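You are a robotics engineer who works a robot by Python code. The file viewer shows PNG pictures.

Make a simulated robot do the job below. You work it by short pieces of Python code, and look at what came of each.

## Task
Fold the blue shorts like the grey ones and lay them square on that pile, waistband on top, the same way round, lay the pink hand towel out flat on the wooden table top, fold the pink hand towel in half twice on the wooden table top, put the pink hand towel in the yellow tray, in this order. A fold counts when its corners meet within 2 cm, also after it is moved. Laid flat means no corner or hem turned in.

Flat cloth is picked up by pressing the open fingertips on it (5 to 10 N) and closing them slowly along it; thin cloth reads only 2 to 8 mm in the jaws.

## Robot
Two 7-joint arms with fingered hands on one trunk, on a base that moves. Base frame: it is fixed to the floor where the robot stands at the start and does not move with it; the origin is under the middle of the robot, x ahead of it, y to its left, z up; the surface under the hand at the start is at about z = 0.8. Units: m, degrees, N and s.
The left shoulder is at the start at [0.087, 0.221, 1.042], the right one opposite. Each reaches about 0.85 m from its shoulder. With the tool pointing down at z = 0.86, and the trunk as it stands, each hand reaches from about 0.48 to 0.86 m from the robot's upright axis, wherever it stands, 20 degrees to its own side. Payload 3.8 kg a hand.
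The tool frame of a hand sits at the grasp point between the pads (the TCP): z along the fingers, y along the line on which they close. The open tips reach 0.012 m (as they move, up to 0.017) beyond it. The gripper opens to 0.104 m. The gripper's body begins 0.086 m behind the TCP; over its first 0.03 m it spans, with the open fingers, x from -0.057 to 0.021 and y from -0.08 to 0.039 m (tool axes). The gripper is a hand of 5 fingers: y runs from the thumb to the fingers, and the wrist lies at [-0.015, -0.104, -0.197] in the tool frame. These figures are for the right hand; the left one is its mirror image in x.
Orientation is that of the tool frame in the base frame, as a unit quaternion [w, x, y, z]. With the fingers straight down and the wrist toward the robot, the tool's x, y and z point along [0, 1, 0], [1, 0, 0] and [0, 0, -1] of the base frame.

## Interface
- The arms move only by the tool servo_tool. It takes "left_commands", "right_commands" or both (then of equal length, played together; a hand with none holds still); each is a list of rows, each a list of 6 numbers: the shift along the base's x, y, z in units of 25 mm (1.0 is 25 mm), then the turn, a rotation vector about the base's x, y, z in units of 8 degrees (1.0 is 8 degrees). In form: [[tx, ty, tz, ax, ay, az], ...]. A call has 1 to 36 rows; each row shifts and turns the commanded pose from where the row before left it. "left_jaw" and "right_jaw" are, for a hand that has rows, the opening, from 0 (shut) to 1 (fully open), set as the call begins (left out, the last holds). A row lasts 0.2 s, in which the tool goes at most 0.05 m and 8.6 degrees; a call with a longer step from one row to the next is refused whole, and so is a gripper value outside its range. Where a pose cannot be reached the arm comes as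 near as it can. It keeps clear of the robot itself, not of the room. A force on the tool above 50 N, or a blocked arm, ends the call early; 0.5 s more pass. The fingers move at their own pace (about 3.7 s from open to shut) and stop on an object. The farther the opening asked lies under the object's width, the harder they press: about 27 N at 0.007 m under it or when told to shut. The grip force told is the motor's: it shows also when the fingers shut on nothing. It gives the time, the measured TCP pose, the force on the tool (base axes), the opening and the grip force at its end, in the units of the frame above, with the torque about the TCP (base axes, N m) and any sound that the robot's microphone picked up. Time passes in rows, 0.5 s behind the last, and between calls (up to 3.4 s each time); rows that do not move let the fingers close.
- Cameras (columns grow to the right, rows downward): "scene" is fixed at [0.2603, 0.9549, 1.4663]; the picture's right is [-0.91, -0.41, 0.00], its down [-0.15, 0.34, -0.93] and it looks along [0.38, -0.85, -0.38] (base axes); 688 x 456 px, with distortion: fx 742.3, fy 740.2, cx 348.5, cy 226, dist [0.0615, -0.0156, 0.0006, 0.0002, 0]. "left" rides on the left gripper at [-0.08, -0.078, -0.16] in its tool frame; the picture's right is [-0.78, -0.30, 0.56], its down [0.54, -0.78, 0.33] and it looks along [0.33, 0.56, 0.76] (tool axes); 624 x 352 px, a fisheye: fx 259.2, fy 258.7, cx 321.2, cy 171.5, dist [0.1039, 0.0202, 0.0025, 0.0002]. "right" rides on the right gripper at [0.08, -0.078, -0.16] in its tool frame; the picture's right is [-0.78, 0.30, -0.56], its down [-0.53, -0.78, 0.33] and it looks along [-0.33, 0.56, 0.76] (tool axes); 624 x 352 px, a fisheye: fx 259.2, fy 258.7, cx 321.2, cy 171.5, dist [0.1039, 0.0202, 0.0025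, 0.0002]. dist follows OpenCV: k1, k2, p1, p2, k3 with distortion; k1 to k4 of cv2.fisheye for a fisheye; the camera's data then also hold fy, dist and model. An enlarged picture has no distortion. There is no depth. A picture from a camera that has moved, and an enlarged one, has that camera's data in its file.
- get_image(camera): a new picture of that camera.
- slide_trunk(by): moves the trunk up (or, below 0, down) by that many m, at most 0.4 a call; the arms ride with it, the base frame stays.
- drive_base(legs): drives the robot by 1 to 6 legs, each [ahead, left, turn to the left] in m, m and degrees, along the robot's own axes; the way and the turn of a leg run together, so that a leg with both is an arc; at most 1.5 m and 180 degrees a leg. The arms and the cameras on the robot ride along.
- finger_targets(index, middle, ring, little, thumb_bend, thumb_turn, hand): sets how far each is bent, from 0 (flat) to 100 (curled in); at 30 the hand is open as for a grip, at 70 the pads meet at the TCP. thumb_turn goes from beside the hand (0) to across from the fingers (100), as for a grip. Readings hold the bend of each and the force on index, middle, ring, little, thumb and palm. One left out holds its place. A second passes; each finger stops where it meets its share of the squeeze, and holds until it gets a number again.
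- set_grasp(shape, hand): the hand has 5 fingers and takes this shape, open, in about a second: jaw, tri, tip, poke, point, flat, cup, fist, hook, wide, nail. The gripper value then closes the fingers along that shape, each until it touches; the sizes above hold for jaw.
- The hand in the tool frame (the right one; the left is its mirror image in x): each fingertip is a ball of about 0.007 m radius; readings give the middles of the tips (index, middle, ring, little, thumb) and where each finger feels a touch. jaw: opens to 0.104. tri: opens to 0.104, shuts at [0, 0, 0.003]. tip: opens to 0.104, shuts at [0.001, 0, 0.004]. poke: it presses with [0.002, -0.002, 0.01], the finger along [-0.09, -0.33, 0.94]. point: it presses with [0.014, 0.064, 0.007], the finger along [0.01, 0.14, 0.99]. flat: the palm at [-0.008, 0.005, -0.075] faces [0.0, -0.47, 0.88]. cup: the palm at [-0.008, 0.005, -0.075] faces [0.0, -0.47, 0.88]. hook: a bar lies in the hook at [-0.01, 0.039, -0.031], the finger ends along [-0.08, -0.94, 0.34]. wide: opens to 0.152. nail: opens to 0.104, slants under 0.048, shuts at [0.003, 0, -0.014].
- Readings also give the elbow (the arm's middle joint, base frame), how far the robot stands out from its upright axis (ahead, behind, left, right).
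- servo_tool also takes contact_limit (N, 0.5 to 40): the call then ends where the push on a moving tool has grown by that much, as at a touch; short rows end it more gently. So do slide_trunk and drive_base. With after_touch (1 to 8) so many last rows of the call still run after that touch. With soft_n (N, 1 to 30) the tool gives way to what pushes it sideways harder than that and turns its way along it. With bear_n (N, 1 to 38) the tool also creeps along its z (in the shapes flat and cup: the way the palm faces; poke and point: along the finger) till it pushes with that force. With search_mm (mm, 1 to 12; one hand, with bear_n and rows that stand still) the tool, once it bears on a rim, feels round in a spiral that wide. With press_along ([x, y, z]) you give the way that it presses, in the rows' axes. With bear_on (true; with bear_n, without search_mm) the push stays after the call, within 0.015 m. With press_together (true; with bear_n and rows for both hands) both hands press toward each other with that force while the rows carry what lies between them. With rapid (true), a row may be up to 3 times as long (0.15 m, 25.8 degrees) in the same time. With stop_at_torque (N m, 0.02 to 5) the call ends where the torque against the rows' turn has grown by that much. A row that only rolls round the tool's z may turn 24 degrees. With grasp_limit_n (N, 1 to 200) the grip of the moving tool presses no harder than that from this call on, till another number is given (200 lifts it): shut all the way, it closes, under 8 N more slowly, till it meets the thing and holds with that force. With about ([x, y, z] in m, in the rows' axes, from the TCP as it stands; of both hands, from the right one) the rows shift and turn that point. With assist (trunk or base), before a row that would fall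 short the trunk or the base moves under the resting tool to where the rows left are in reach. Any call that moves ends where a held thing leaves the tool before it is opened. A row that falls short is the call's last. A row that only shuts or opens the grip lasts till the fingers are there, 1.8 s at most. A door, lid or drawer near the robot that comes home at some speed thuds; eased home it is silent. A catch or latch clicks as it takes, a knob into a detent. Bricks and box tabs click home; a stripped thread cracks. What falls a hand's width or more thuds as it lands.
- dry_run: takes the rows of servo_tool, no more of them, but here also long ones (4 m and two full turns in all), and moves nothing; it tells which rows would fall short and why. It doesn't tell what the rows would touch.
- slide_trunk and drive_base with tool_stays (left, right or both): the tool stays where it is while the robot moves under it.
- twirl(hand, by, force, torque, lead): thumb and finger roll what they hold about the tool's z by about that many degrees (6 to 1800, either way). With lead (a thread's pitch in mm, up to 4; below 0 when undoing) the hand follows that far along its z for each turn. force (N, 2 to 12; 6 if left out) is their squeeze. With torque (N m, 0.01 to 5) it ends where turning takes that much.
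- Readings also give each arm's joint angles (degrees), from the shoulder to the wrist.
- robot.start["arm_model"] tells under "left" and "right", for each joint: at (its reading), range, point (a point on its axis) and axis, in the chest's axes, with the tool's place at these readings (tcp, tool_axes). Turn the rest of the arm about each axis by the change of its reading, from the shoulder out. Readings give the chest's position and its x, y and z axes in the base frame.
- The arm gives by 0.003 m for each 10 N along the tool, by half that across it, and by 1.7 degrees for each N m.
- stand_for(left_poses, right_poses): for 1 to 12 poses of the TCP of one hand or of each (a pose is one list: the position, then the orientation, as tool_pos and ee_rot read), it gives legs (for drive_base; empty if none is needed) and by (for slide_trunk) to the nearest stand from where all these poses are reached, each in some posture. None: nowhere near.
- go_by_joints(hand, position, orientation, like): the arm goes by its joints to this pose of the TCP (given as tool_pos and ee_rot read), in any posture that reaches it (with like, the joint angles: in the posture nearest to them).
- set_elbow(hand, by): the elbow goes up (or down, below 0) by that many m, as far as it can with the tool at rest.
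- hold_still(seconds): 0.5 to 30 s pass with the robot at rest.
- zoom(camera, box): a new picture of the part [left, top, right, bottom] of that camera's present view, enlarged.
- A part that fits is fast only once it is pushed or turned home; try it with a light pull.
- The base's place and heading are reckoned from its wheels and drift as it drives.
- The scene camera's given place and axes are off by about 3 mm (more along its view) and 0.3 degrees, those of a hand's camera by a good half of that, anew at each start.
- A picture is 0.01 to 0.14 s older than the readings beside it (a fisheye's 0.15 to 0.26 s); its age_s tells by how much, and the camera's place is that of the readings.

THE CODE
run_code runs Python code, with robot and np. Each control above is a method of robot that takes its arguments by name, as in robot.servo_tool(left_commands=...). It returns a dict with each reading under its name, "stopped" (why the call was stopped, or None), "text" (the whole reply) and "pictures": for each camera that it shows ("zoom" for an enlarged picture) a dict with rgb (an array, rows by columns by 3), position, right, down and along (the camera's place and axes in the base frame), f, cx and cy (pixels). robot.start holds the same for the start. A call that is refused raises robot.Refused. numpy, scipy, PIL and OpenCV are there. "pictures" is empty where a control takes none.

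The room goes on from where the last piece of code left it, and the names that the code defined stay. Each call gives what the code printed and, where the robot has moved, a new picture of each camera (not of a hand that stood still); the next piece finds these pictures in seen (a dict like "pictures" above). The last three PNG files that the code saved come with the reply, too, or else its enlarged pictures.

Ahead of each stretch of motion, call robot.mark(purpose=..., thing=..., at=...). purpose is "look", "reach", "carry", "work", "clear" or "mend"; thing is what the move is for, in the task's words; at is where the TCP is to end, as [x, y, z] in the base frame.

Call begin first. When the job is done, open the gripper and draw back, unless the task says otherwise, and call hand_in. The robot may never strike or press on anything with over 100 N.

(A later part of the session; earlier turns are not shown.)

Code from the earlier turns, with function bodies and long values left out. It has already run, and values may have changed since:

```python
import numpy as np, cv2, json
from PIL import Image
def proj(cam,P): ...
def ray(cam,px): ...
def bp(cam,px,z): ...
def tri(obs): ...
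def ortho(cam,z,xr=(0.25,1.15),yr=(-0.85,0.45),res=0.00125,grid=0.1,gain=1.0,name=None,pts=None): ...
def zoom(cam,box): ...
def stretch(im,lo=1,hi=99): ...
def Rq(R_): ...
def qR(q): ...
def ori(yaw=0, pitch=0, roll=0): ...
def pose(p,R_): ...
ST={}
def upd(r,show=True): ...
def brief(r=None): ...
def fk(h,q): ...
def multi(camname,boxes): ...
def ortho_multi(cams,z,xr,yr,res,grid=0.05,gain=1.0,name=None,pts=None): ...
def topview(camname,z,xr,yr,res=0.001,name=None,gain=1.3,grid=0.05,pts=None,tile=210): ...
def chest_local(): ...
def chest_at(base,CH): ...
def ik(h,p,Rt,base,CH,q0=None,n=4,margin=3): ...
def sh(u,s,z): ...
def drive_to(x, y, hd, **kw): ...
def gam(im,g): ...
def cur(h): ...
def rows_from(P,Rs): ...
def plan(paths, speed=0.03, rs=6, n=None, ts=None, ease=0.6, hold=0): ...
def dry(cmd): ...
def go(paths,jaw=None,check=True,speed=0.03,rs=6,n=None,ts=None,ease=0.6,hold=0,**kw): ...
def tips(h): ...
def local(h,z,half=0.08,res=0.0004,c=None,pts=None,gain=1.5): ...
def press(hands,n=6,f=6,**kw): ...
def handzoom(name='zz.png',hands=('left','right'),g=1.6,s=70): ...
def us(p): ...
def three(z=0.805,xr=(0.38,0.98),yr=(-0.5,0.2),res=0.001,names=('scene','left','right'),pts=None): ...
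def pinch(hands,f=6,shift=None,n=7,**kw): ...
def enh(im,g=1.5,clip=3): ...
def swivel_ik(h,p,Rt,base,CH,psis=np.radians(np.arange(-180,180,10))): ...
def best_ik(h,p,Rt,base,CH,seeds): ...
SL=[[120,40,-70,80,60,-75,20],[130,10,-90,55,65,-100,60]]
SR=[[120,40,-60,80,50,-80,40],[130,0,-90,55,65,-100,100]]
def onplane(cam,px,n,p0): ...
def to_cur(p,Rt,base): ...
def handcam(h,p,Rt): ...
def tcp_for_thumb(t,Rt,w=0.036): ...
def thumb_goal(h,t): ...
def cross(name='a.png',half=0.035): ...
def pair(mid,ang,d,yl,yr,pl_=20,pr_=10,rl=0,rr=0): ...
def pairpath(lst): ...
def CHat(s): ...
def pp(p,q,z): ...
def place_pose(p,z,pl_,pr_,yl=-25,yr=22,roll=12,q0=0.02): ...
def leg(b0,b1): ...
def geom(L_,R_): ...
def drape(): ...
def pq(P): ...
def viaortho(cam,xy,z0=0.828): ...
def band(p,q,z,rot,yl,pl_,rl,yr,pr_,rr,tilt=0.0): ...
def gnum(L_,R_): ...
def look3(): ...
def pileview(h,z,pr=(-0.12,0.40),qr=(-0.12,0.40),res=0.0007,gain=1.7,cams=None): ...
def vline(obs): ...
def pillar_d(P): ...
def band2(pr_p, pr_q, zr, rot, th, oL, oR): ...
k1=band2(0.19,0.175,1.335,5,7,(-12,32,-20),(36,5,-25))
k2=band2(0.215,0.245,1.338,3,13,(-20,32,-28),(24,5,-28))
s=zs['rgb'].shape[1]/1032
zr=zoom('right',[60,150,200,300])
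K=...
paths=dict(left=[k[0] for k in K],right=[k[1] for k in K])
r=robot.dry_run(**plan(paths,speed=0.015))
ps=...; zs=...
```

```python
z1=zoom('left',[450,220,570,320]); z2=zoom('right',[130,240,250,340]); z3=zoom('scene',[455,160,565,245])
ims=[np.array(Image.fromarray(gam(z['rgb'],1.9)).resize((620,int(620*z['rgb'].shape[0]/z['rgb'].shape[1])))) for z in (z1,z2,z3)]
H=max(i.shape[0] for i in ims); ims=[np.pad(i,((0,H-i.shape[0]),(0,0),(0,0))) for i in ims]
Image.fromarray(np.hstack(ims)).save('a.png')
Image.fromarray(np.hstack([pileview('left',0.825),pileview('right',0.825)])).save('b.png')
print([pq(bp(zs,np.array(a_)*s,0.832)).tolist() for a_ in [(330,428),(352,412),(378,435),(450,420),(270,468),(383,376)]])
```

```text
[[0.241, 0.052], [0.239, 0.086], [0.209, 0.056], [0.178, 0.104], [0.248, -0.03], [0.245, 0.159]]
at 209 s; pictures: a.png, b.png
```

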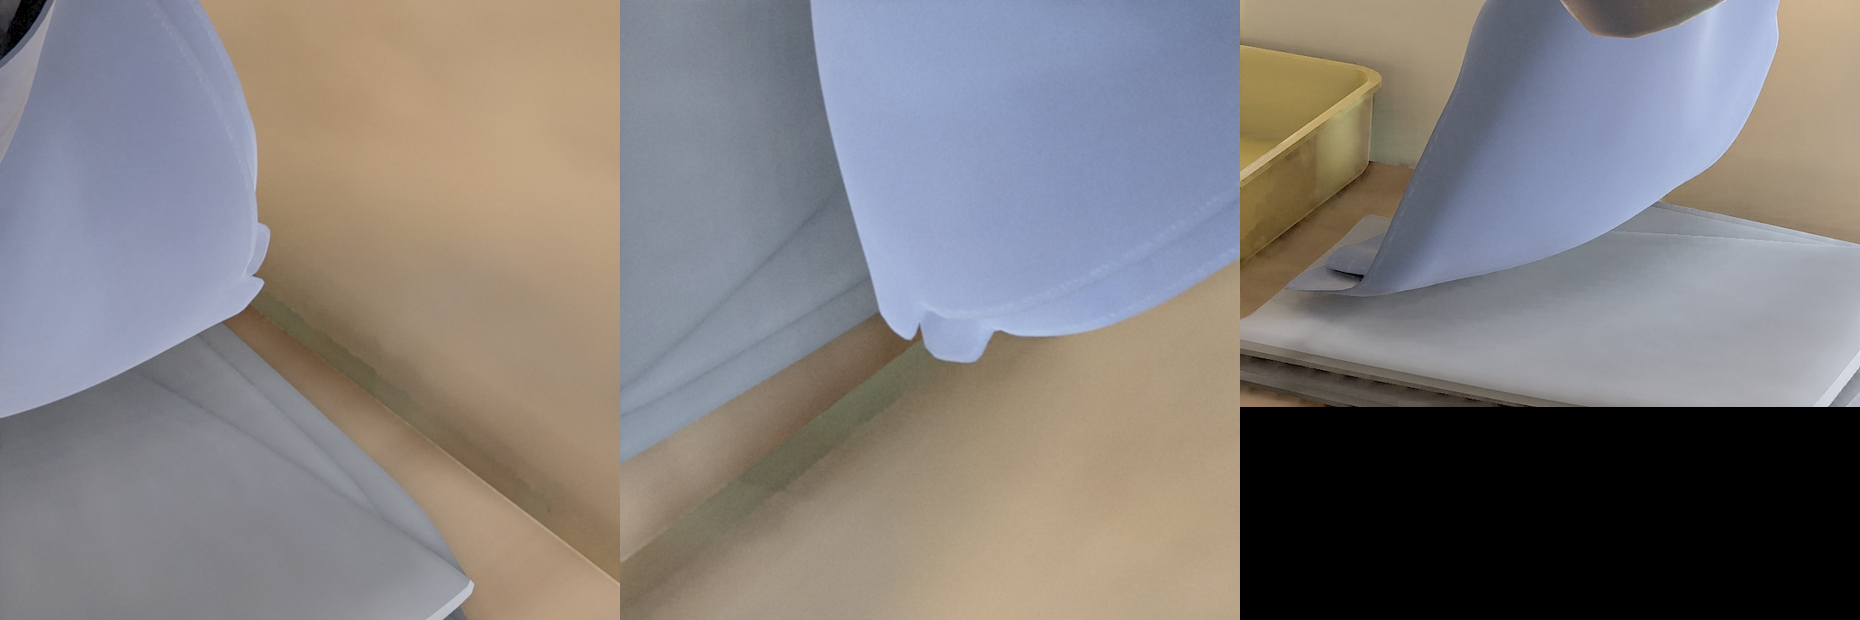

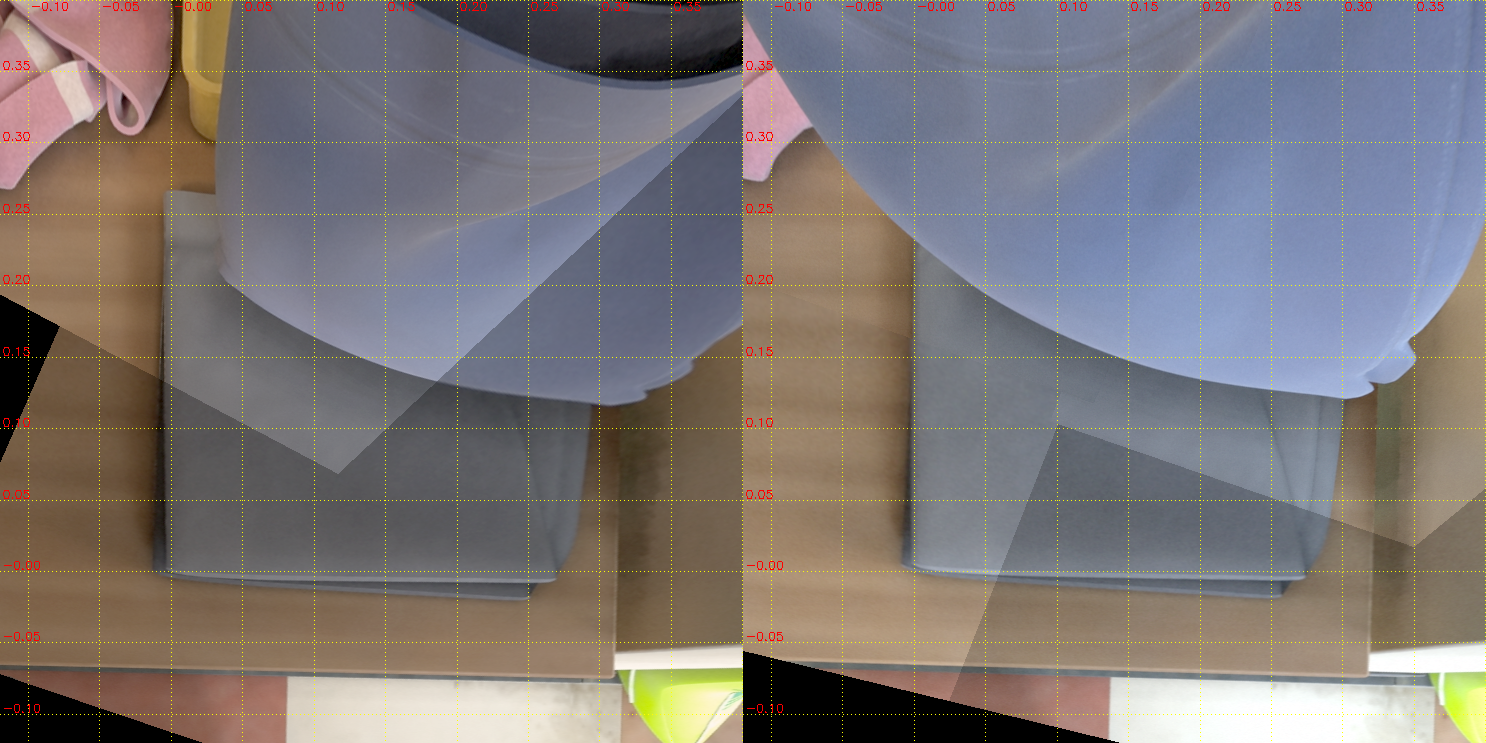

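```python
Dw=0.133
K=[band2(0.02,0.155,1.215,8,3,(-16,22,-17),(32,8,-20)),
   band2(-0.015,0.149,1.17,5,1,(-18,18,-15),(28,8,-17))]
for k in K: print(geom(*k))
paths=dict(left=[k[0] for k in K],right=[k[1] for k in K])
r=robot.dry_run(**plan(paths,speed=0.015)); print(r['text'][:300])
if 'every row is in reach' in r['text']:
    robot.mark(purpose='work',thing='blue shorts',at=[float(v) for v in K[-1][1][0]])
    go(paths,speed=0.015,hold=2)
    zs,ps=look3()
    print(pillar_d(ST['right_elbow']))
```

```text
wristR [ 0.309 -0.708  1.389] pillar 0.148 camdist 0.088 camR-wristL 0.189 camL-wristR 0.169
wristR [ 0.278 -0.697  1.346] pillar 0.170 camdist 0.080 camR-wristL 0.183 camL-wristR 0.164
every row is in reach
left fingertips at the last pose, as now bent (base frame): [[0.418, -0.552, 1.172], [0.421, -0.532, 1.166], [0.424, -0.517, 1.166], [0.43, -0.499, 1.174], [0.41, -0.54, 1.169]]
right fingertips at the last pose, as now bent (base frame): [[0.414, -0.667, 1.166], [0.434, -0.679
extra {'left_mean force': [0.02, -1.28, -0.65], 'right_mean force': [-0.48, 0.97, -0.48], "left joints allow a turn about the tool's z of": [270.0, 0.0], "right joints allow a turn about the tool's z of": [90.0, -180.0], 'stops so far': 2}
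left [ 0.4146 -0.5408  1.1725] F [0.1, -1.4, -0.5] w 0.0 g 27.1 q [51.2, 9.7, -65.9, 127.2, -0.8, -112.5, 80.6] ff [0.0, 0.0, 0.0, 0.0, 0.1, 0.0]
right [ 0.4135 -0.6753  1.1701] F [-0.6, 0.8, -0.5] w 0.0 g 27.1 q [42.5, 70.9, -33.4, 126.7, 76.1, -59.0, -12.0] ff [0.1, 0.1, 0.0, 0.1, 0.0, 0.0]
base [0.1113, -0.2916, -28.1] t 212.0
left err [-0.0003  0.001   0.0002] elbow [0.441, -0.195, 1.147]
right err [ 0.0005 -0.0006  0.0001] elbow [-0.03, -0.7771, 1.2569]
0.39175178016704243
at 212 s; pictures: scene, right, left, b.png, c.png
```

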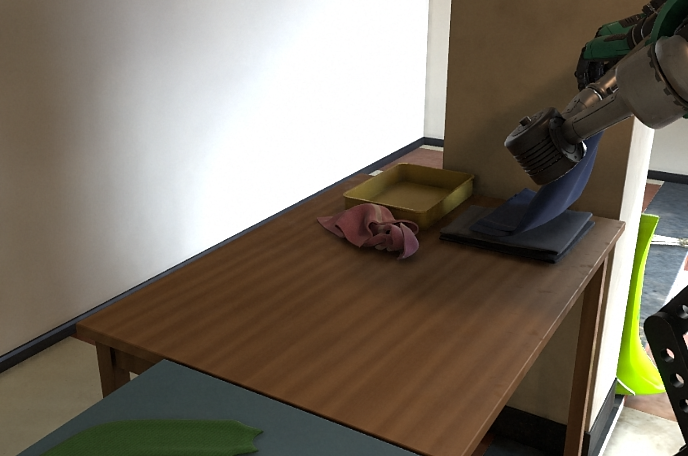

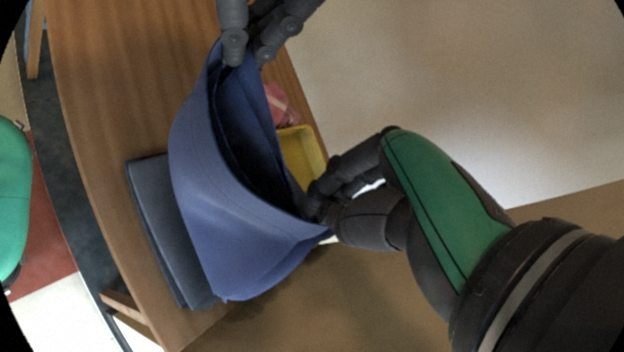

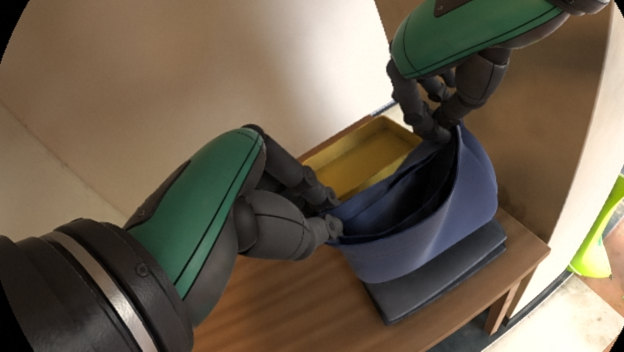

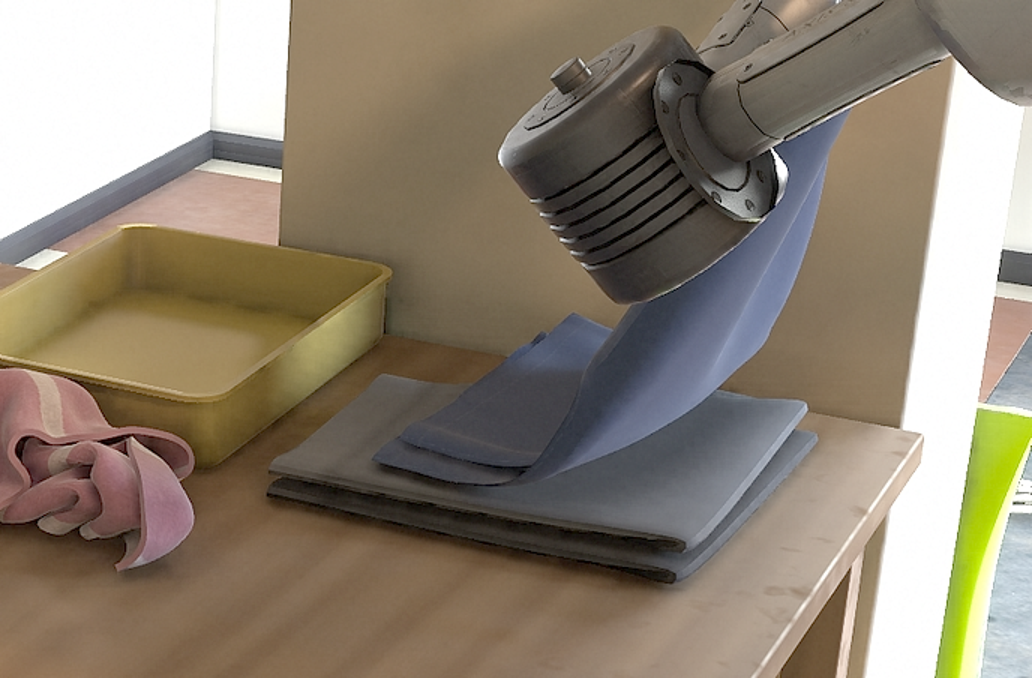

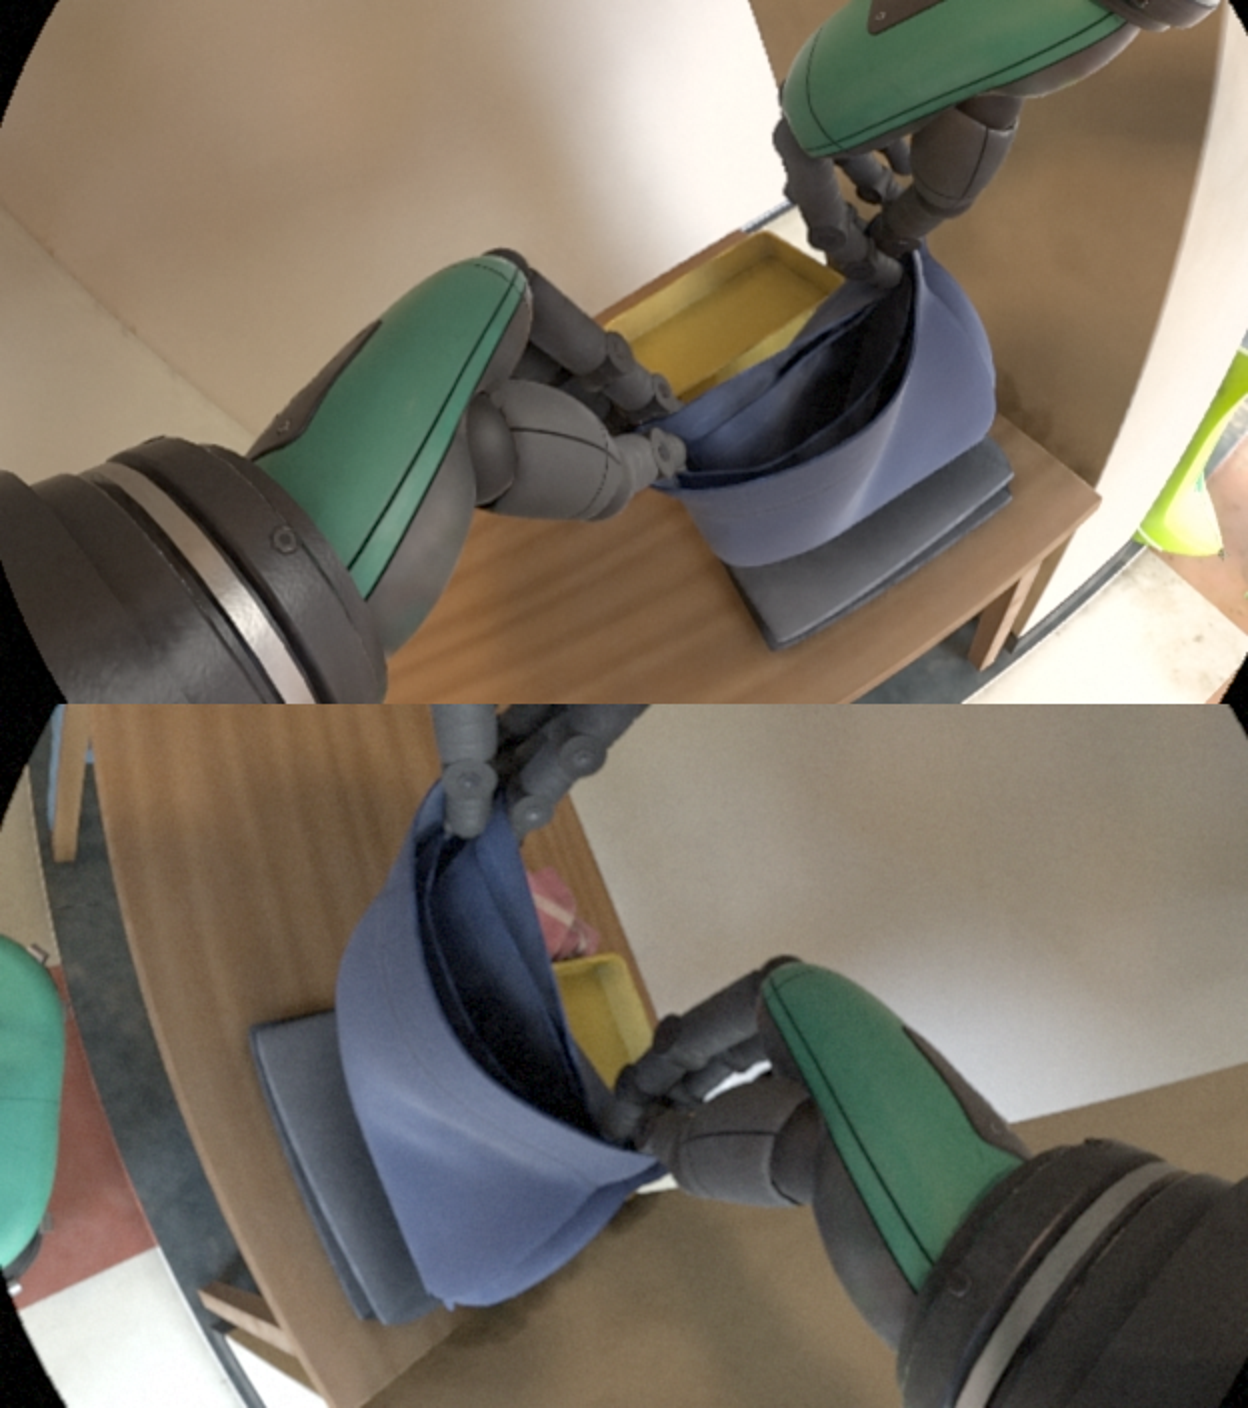

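```python
z3=zoom('scene',[465,165,565,245]); Image.fromarray(gam(z3['rgb'],2.0)).resize((1376,int(1376*z3['rgb'].shape[0]/z3['rgb'].shape[1])),Image.BICUBIC).save('a.png')
for z in (0.822,0.828):
    print(z,'pile',[pq(bp(zs,np.array(a_)*s,z)).tolist() for a_ in [(270,466),(683,540),(807,402),(383,375)]])
for z in (0.832,0.84,0.85):
    print(z,'blue',[pq(bp(zs,np.array(a_)*s,z)).tolist() for a_ in [(373,458),(399,435),(543,333),(573,313)]])
```

```text
0.822 pile [[0.258, -0.004], [-0.001, 0.011], [-0.012, 0.279], [0.255, 0.187]]
0.828 pile [[0.253, -0.018], [-0.004, -0.003], [-0.015, 0.263], [0.25, 0.171]]
0.832 blue [[0.198, 0.017], [0.197, 0.062], [0.178, 0.298], [0.173, 0.351]]
0.84 blue [[0.191, -0.001], [0.191, 0.043], [0.172, 0.276], [0.166, 0.328]]
0.85 blue [[0.183, -0.024], [0.182, 0.019], [0.163, 0.248], [0.158, 0.3]]
at 212 s; pictures: a.png
```

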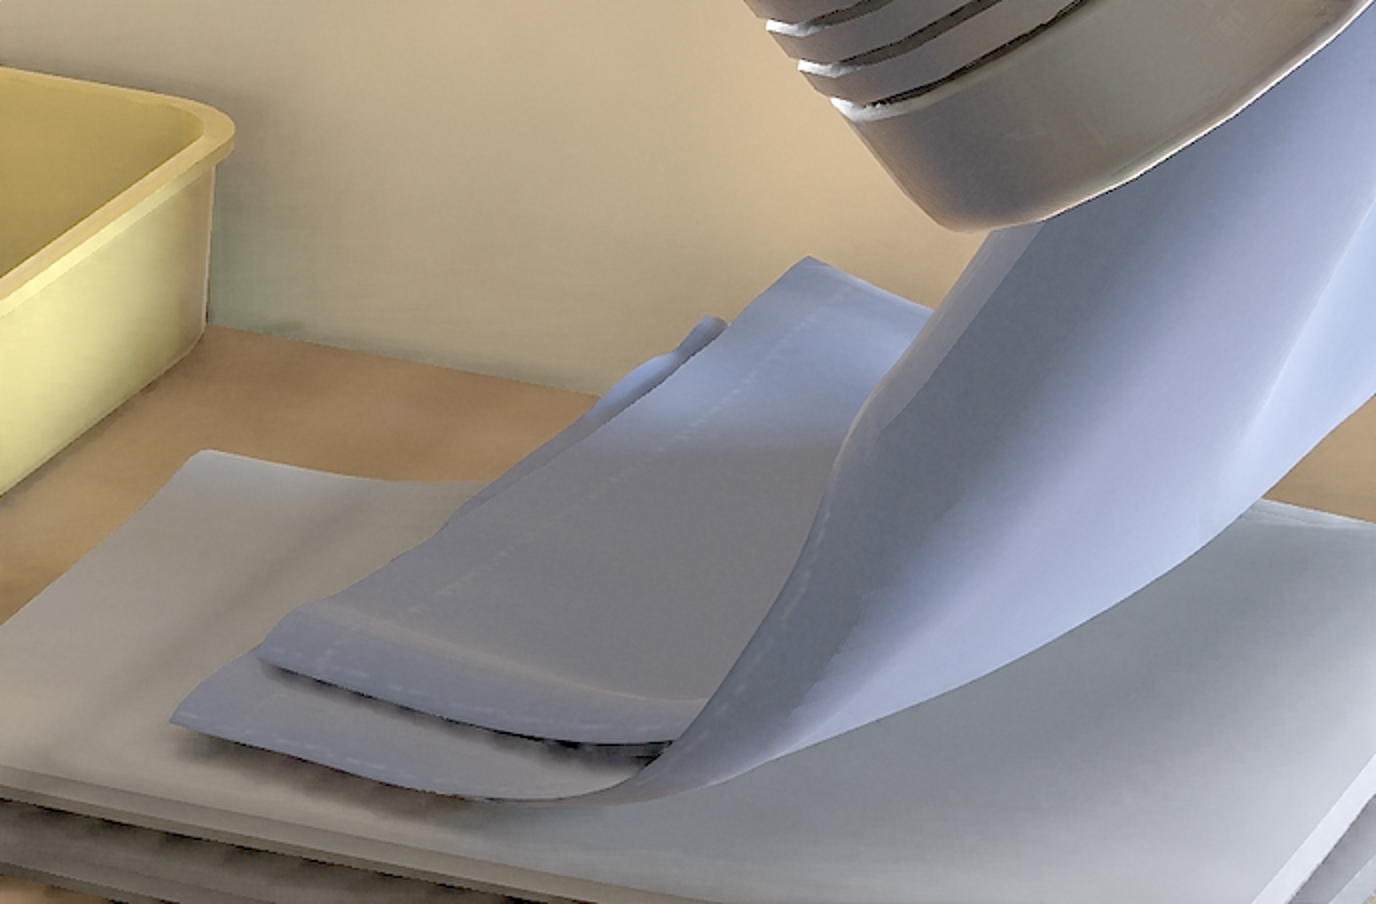

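```python
K=[band2(-0.012,0.112,1.158,3,-1,(-20,18,-13),(27,8,-15))]
for k in K: print(geom(*k))
paths=dict(left=[k[0] for k in K],right=[k[1] for k in K])
r=robot.dry_run(**plan(paths,speed=0.008)); print(r['text'][:200])
def hemzoom(name='a.png'):
    z3=zoom('scene',[465,165,565,245]); k=1376/z3['rgb'].shape[1]
    Image.fromarray(gam(z3['rgb'],2.0)).resize((1376,int(k*z3['rgb'].shape[0])),Image.BICUBIC).save(name); return z3,k
if 'every row is in reach' in r['text']:
    robot.mark(purpose='work',thing='blue shorts',at=[float(v) for v in K[-1][1][0]])
    go(paths,speed=0.008,hold=2)
    z3,k3=hemzoom()
```

```text
wristR [ 0.287 -0.665  1.336] pillar 0.196 camdist 0.078 camR-wristL 0.182 camL-wristR 0.168
every row is in reach
left fingertips at the last pose, as now bent (base frame): [[0.43, -0.516, 1.155], [0.433, -0.497, 1.15], [0.436, -0.481, 1.15], [0.443, -0.464, 1.159], [0.422, -0.505, 1.152]]

extra {'left_mean force': [-0.1, -1.05, -0.7], 'right_mean force': [-0.4, -0.12, -0.45], "left joints allow a turn about the tool's z of": [270.0, 0.0], "right joints allow a turn about the tool's z of": [80.0, -190.0], 'stops so far': 2}
left [ 0.4266 -0.506   1.1564] F [-0.4, -1.2, -0.6] w 0.0 g 27.4 q [48.7, 17.7, -64.8, 133.3, 1.8, -110.5, 79.5] ff [0.1, 0.0, 0.0, 0.0, 0.0, 0.1]
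right [ 0.4202 -0.6376  1.158 ] F [-0.5, -0.2, -0.4] w 0.0 g 27.3 q [44.6, 65.8, -37.7, 129.5, 69.0, -62.0, -3.7] ff [0.1, 0.0, 0.0, 0.0, 0.0, 0.0]
base [0.1113, -0.2916, -28.1] t 213.8
left err [ 0.0004 -0.0006  0.0007] elbow [0.4501, -0.1531, 1.1411]
right err [0.0005 0.0006 0.    ] elbow [-0.0079, -0.7751, 1.2411]
at 214 s; pictures: scene, right, left, a.png
```

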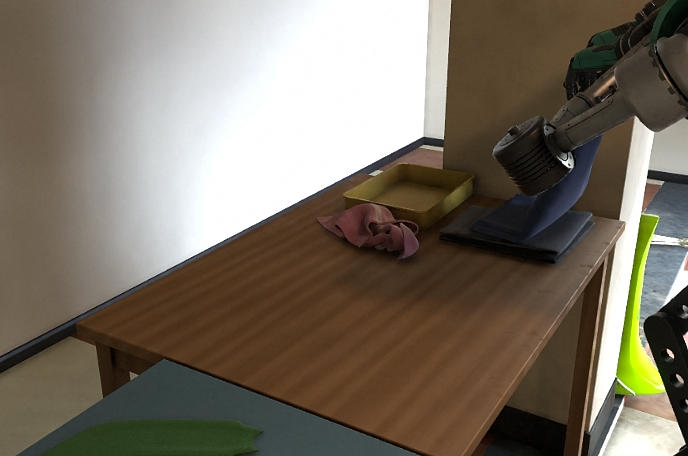

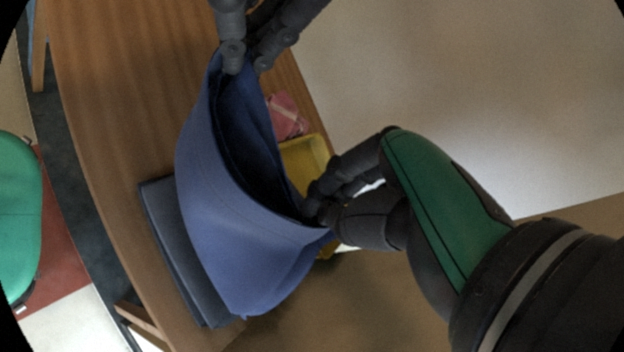

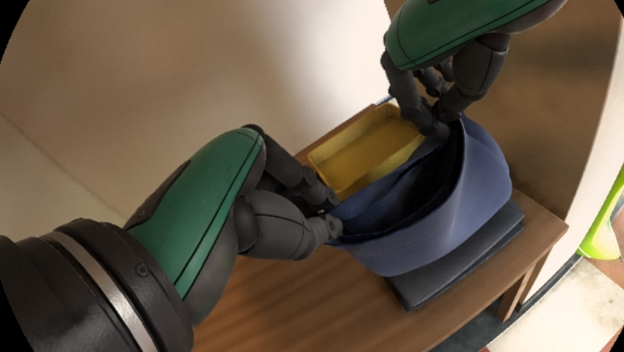

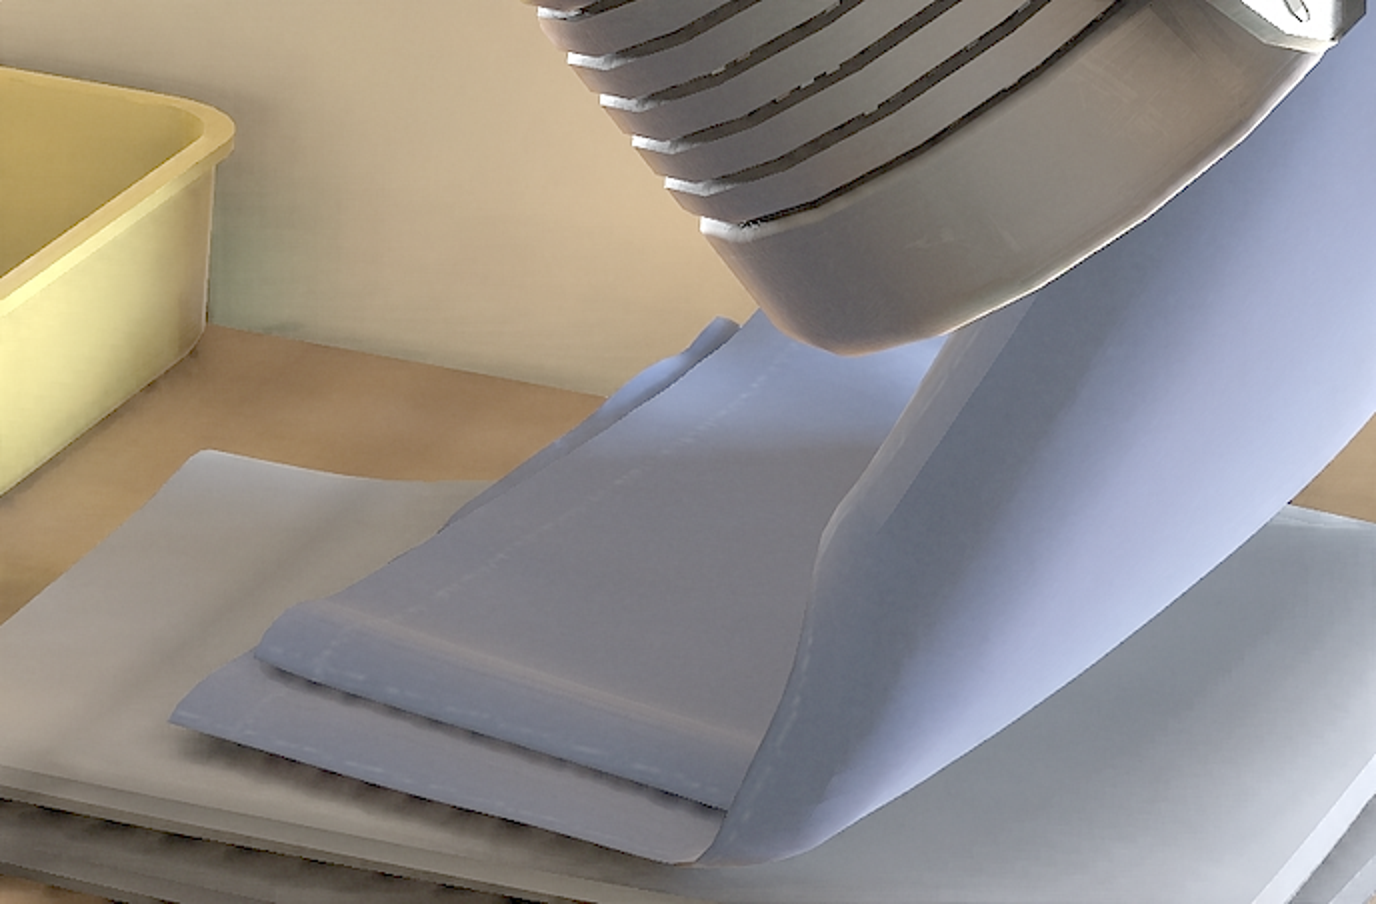

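```python
K=[band2(-0.022,0.14,1.10,0,0,(-22,18,-12),(25,8,-14)),
   band2(0.05,0.148,1.03,0,0,(-24,16,-10),(24,8,-12)),
   band2(0.12,0.148,0.965,0,0,(-25,10,-10),(23,5,-10)),
   band2(0.19,0.148,0.89,0,0,(-25,5,-8),(23,0,-8)),
   band2(0.26,0.148,0.86,0,0,(-25,5,-8),(23,0,-8))]
for k in K: print(geom(*k))
for n_ in (3,5):
    paths=dict(left=[k[0] for k in K[:n_]],right=[k[1] for k in K[:n_]])
    r=robot.dry_run(**plan(paths,speed=0.02)); print(r['text'][:420]); print()
base=(0.1113,-0.2916,-28.1)
for s_ in (0.2,0.15,0.1,0.05):
    out=[]
    for k in K:
        for h,(P,R_) in zip(('left','right'),k):
            e,q,el=best_ik(h,P,R_,base,CHat(s_),[np.array(ST[h+'_joint angles'] if h+'_joint angles' in ST else (SL if h=='left' else SR)[0])]+list(SL if h=='left' else SR))
            out.append(round(e,3))
    print(s_,out)
print([k for k in ST])
```

```text
wristR [ 0.275 -0.69   1.278] pillar 0.178 camdist 0.077 camR-wristL 0.181 camL-wristR 0.168
wristR [ 0.348 -0.709  1.209] pillar 0.140 camdist 0.076 camR-wristL 0.181 camL-wristR 0.169
wristR [ 0.429 -0.717  1.152] pillar 0.141 camdist 0.074 camR-wristL 0.178 camL-wristR 0.164
wristR [ 0.516 -0.724  1.087] pillar 0.146 camdist 0.061 camR-wristL 0.166 camL-wristR 0.153
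wristR [ 0.586 -0.731  1.057] pillar 0.149 camdist 0.061 camR-wristL 0.166 camL-wristR 0.153
every row is in reach
left fingertips at the last pose, as now bent (base frame): [[0.563, -0.565, 0.962], [0.567, -0.546, 0.958], [0.572, -0.531, 0.96], [0.581, -0.515, 0.97], [0.556, -0.553, 0.961]]
right fingertips at the last pose, as now bent (base frame): [[0.548, -0.679, 0.962], [0.567, -0.693, 0.961], [0.56, -0.713, 0.97], [0.566, -0.724, 0.984], [0.555, -0.688, 0.967]]

right hand would fall short: row 22, 23, 24, 25, 26 (row 22: the arm is stretched; short by 0.005 m and 0.0 degrees; the last pose is in reach with the trunk moved by -0.2 m; with assist the robot looks for a place from which the rows are in reach)
left fingertips at the last pose, as now bent (base frame): [[0.702, -0.578, 0.857], [0.706, -0.559, 0.854], [0.711, -0.544, 0.857], [0.72, -0.529, 0.867], [0.695, -0.567,

0.2 [np.float64(0.0), np.float64(0.0), np.float64(0.0), np.float64(0.0), np.float64(0.0), np.float64(0.0), np.float64(0.0), np.float64(0.0), np.float64(0.0), np.float64(0.012)]
0.15 [np.float64(0.0), np.float64(0.0), np.float64(0.0), np.float64(0.0), np.float64(0.0), np.float64(0.0), np.float64(0.0), np.float64(0.0), np.float64(0.0), np.float64(0.0)]
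0.1 [np.float64(0.0), np.float64(0.0), np.float64(0.0), np.float64(0.0), np.float64(0.0), np.float64(0.0), np.float64(0.0), np.float64(0.0), np.float64(0.0), np.float64(0.0)]
0.05 [np.float64(0.0), np.float64(0.0), np.float64(0.0), np.float64(0.0), np.float64(0.0), np.float64(0.0), np.float64(0.0), np.float64(0.0), np.float64(0.0), np.float64(0.0)]
['stopped', 'clock', 'left_tool_pos', 'left_ee_rot', 'left_wrist_force', 'left_torque', 'left_grip_width', 'left_grasp_force', 'left_shape', 'left_bend', 'left_finger forces', 'left_fingertips', 'left_joint angles', 'left_elbow', 'right_tool_pos', 'right_ee_rot', 'right_wrist_force', 'right_torque', 'right_grip_width', 'right_grasp_force', 'right_shape', 'right_bend', 'right_finger forces', 'right_fingertips', 'right_joint angles', 'right_elbow', 'trunk travel left (down, up)', 'robot x, y, heading', 'stands out', 'chest position', 'chest axes', 'stops so far', 'stopped in leg 1', "left joints allow a turn about the tool's z of", "right joints allow a turn about the tool's z of", 'left_mean force', 'right_mean force', 'left hand out of reach, approached as far as the arm can', 'stopped in row 6 (left hand)', 'stopped in row 8 (right hand)', 'right_touch']
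at 214 s; pictures: scene
```

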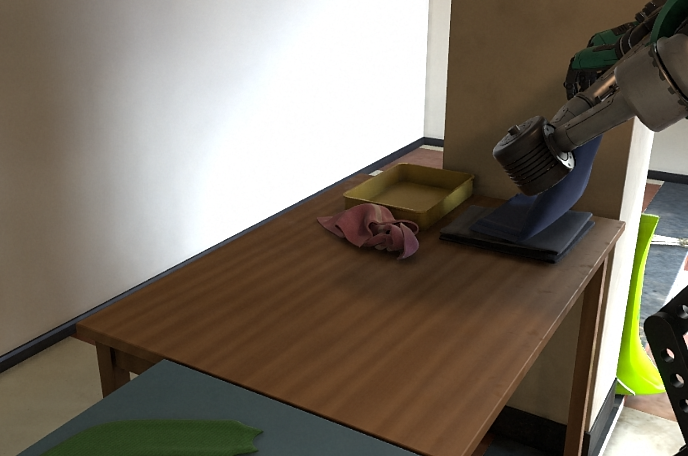

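```python
k=band2(-0.02,0.146,1.158,0,0,(-22,18,-12),(25,8,-14))
robot.mark(purpose='work',thing='blue shorts',at=[float(v) for v in pp(0.10,0.148,0.975)])
r=robot.dry_run(**plan(dict(left=[k[0]],right=[k[1]]),speed=0.015)); assert 'every row is in reach' in r['text'],r['text']
go(dict(left=[k[0]],right=[k[1]]),speed=0.015)
r=upd(robot.slide_trunk(by=-0.07)); print(r['stopped'],ST['trunk travel left (down, up)'])
K=[band2(0.04,0.148,1.03,0,0,(-24,16,-10),(25,8,-12)),
   band2(0.10,0.148,0.975,0,0,(-26,10,-10),(25,3,-10))]
paths=dict(left=[k[0] for k in K],right=[k[1] for k in K])
r=robot.dry_run(**plan(paths,speed=0.018)); print(r['text'][:200])
if 'every row is in reach' in r['text']:
    go(paths,speed=0.018,hold=1)
    zs,ps=look3()
```

```text
extra {"left joints allow a turn about the tool's z of": [270.0, 0.0], "right joints allow a turn about the tool's z of": [90.0, -180.0], 'stops so far': 2}
left [ 0.4215 -0.539   1.1583] F [0.1, -0.3, -0.5] w 0.0 g 27.1 q [51.1, 12.0, -66.5, 126.7, 1.1, -109.8, 78.1] ff [0.0, 0.1, 0.0, 0.0, 0.1, 0.1]
right [ 0.4086 -0.6716  1.1578] F [-0.1, 0.8, -0.7] w 0.0 g 26.7 q [41.9, 71.7, -34.8, 127.4, 75.0, -58.3, -7.4] ff [0.0, 0.1, 0.1, 0.0, 0.0, 0.1]
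base [0.1113, -0.2916, -28.1] t 215.3
left err [-0.0003 -0.0001  0.0003] elbow [0.4458, -0.1841, 1.147]
right err [ 0.0003 -0.0004 -0.0002] elbow [-0.034, -0.776, 1.2579]
extra {'stops so far': 2}
left [ 0.4216 -0.5382  1.0886] F [0.1, -1.2, -0.8] w 0.0 g 26.5 q [30.0, -1.5, -54.8, 128.3, -22.5, -107.1, 53.0] ff [0.0, 0.0, 0.1, 0.0, 0.0, 0.0]
right [ 0.4083 -0.6712  1.0894] F [-0.2, 0.9, -0.4] w 0.0 g 27.3 q [36.4, 70.4, -25.8, 129.6, 74.3, -61.3, -7.4] ff [0.0, 0.1, 0.0, 0.1, 0.1, 0.1]
base [0.1113, -0.2916, -28.2] t 216.8
None [-0.323, 0.133]
every row is in reach
left fingertips at the last pose, as now bent (base frame): [[0.543, -0.564, 0.972], [0.548, -0.545, 0.967], [0.552, -0.53, 0.969], [0.561, -0.514, 0.979], [0.536, -0.552, 0.97]]
extra {"left joints allow a turn about the tool's z of": [220.0, -60.0], "right joints allow a turn about the tool's z of": [150.0, -150.0], 'stops so far': 2}
left [ 0.5415 -0.553   0.9743] F [0.1, -0.3, -0.1] w 0.0 g 27.0 q [33.9, 13.1, -47.4, 108.7, 0.4, -83.0, 56.2] ff [0.1, 0.1, 0.0, 0.0, 0.1, 0.0]
right [ 0.5272 -0.6856  0.9736] F [-0.6, -0.1, 0.0] w 0.0 g 27.2 q [46.6, 42.4, -43.0, 97.6, 61.0, -63.2, -19.1] ff [0.1, 0.1, 0.0, 0.0, 0.1, 0.0]
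base [0.1113, -0.2916, -28.1] t 219.9
left err [ 0.0005  0.     -0.0007] elbow [0.402, -0.148, 1.0131]
right err [-0.0003 -0.0003 -0.0014] elbow [0.0931, -0.7418, 1.0999]
at 220 s; pictures: scene, right, left, b.png, c.png
```

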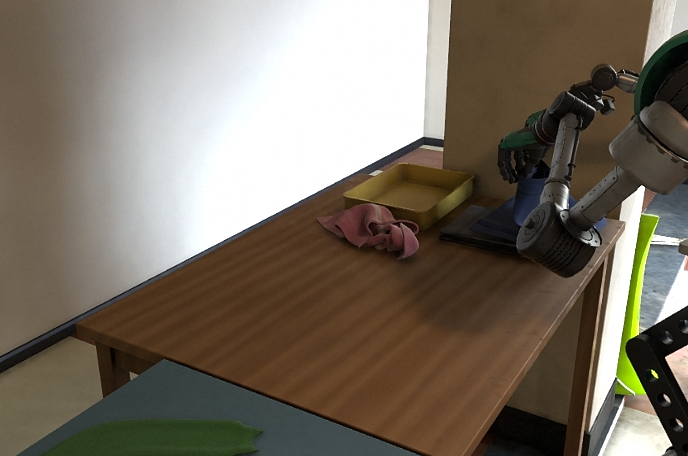

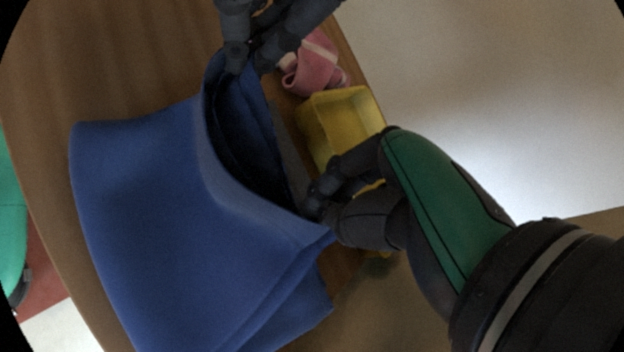

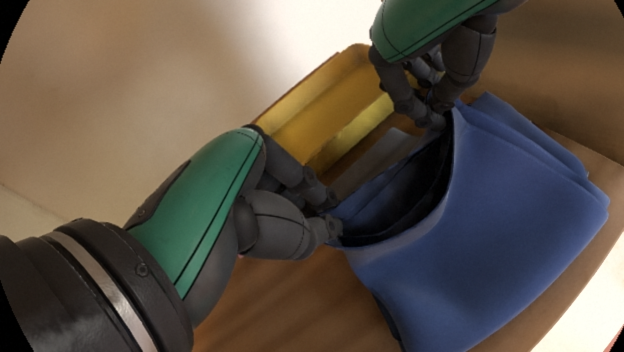

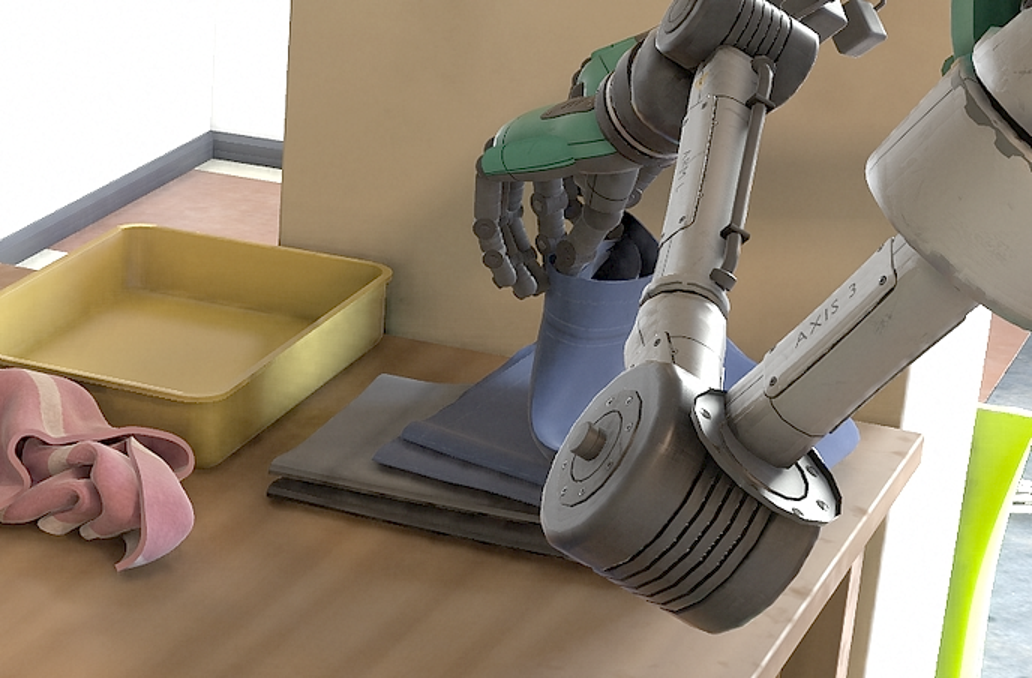

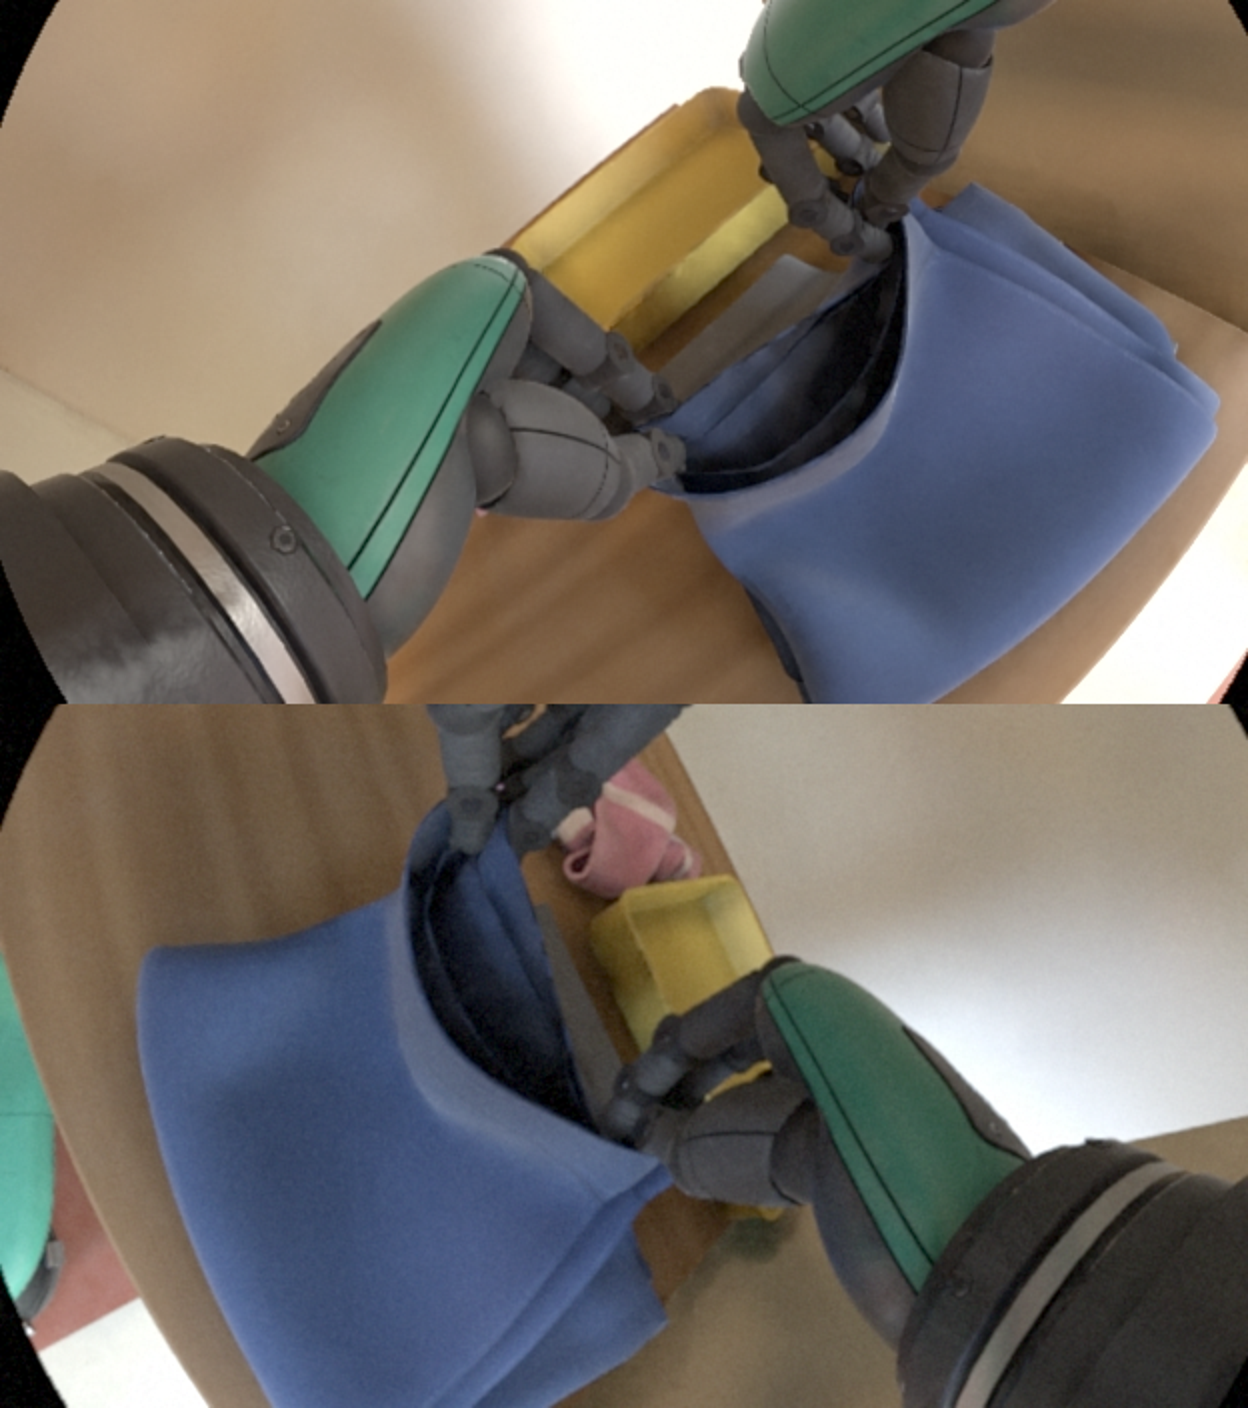

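```python
Image.fromarray(np.hstack([pileview('left',0.838,gain=2.0),pileview('right',0.838,gain=2.0)])).save('a.png')
z1=zoom('left',[430,60,610,240]); z2=zoom('right',[240,200,390,350])
Image.fromarray(np.hstack([gam(z1['rgb'],2.0),gam(z2['rgb'],2.2)])).save('b.png')
```

```text
at 220 s; pictures: a.png, b.png
```

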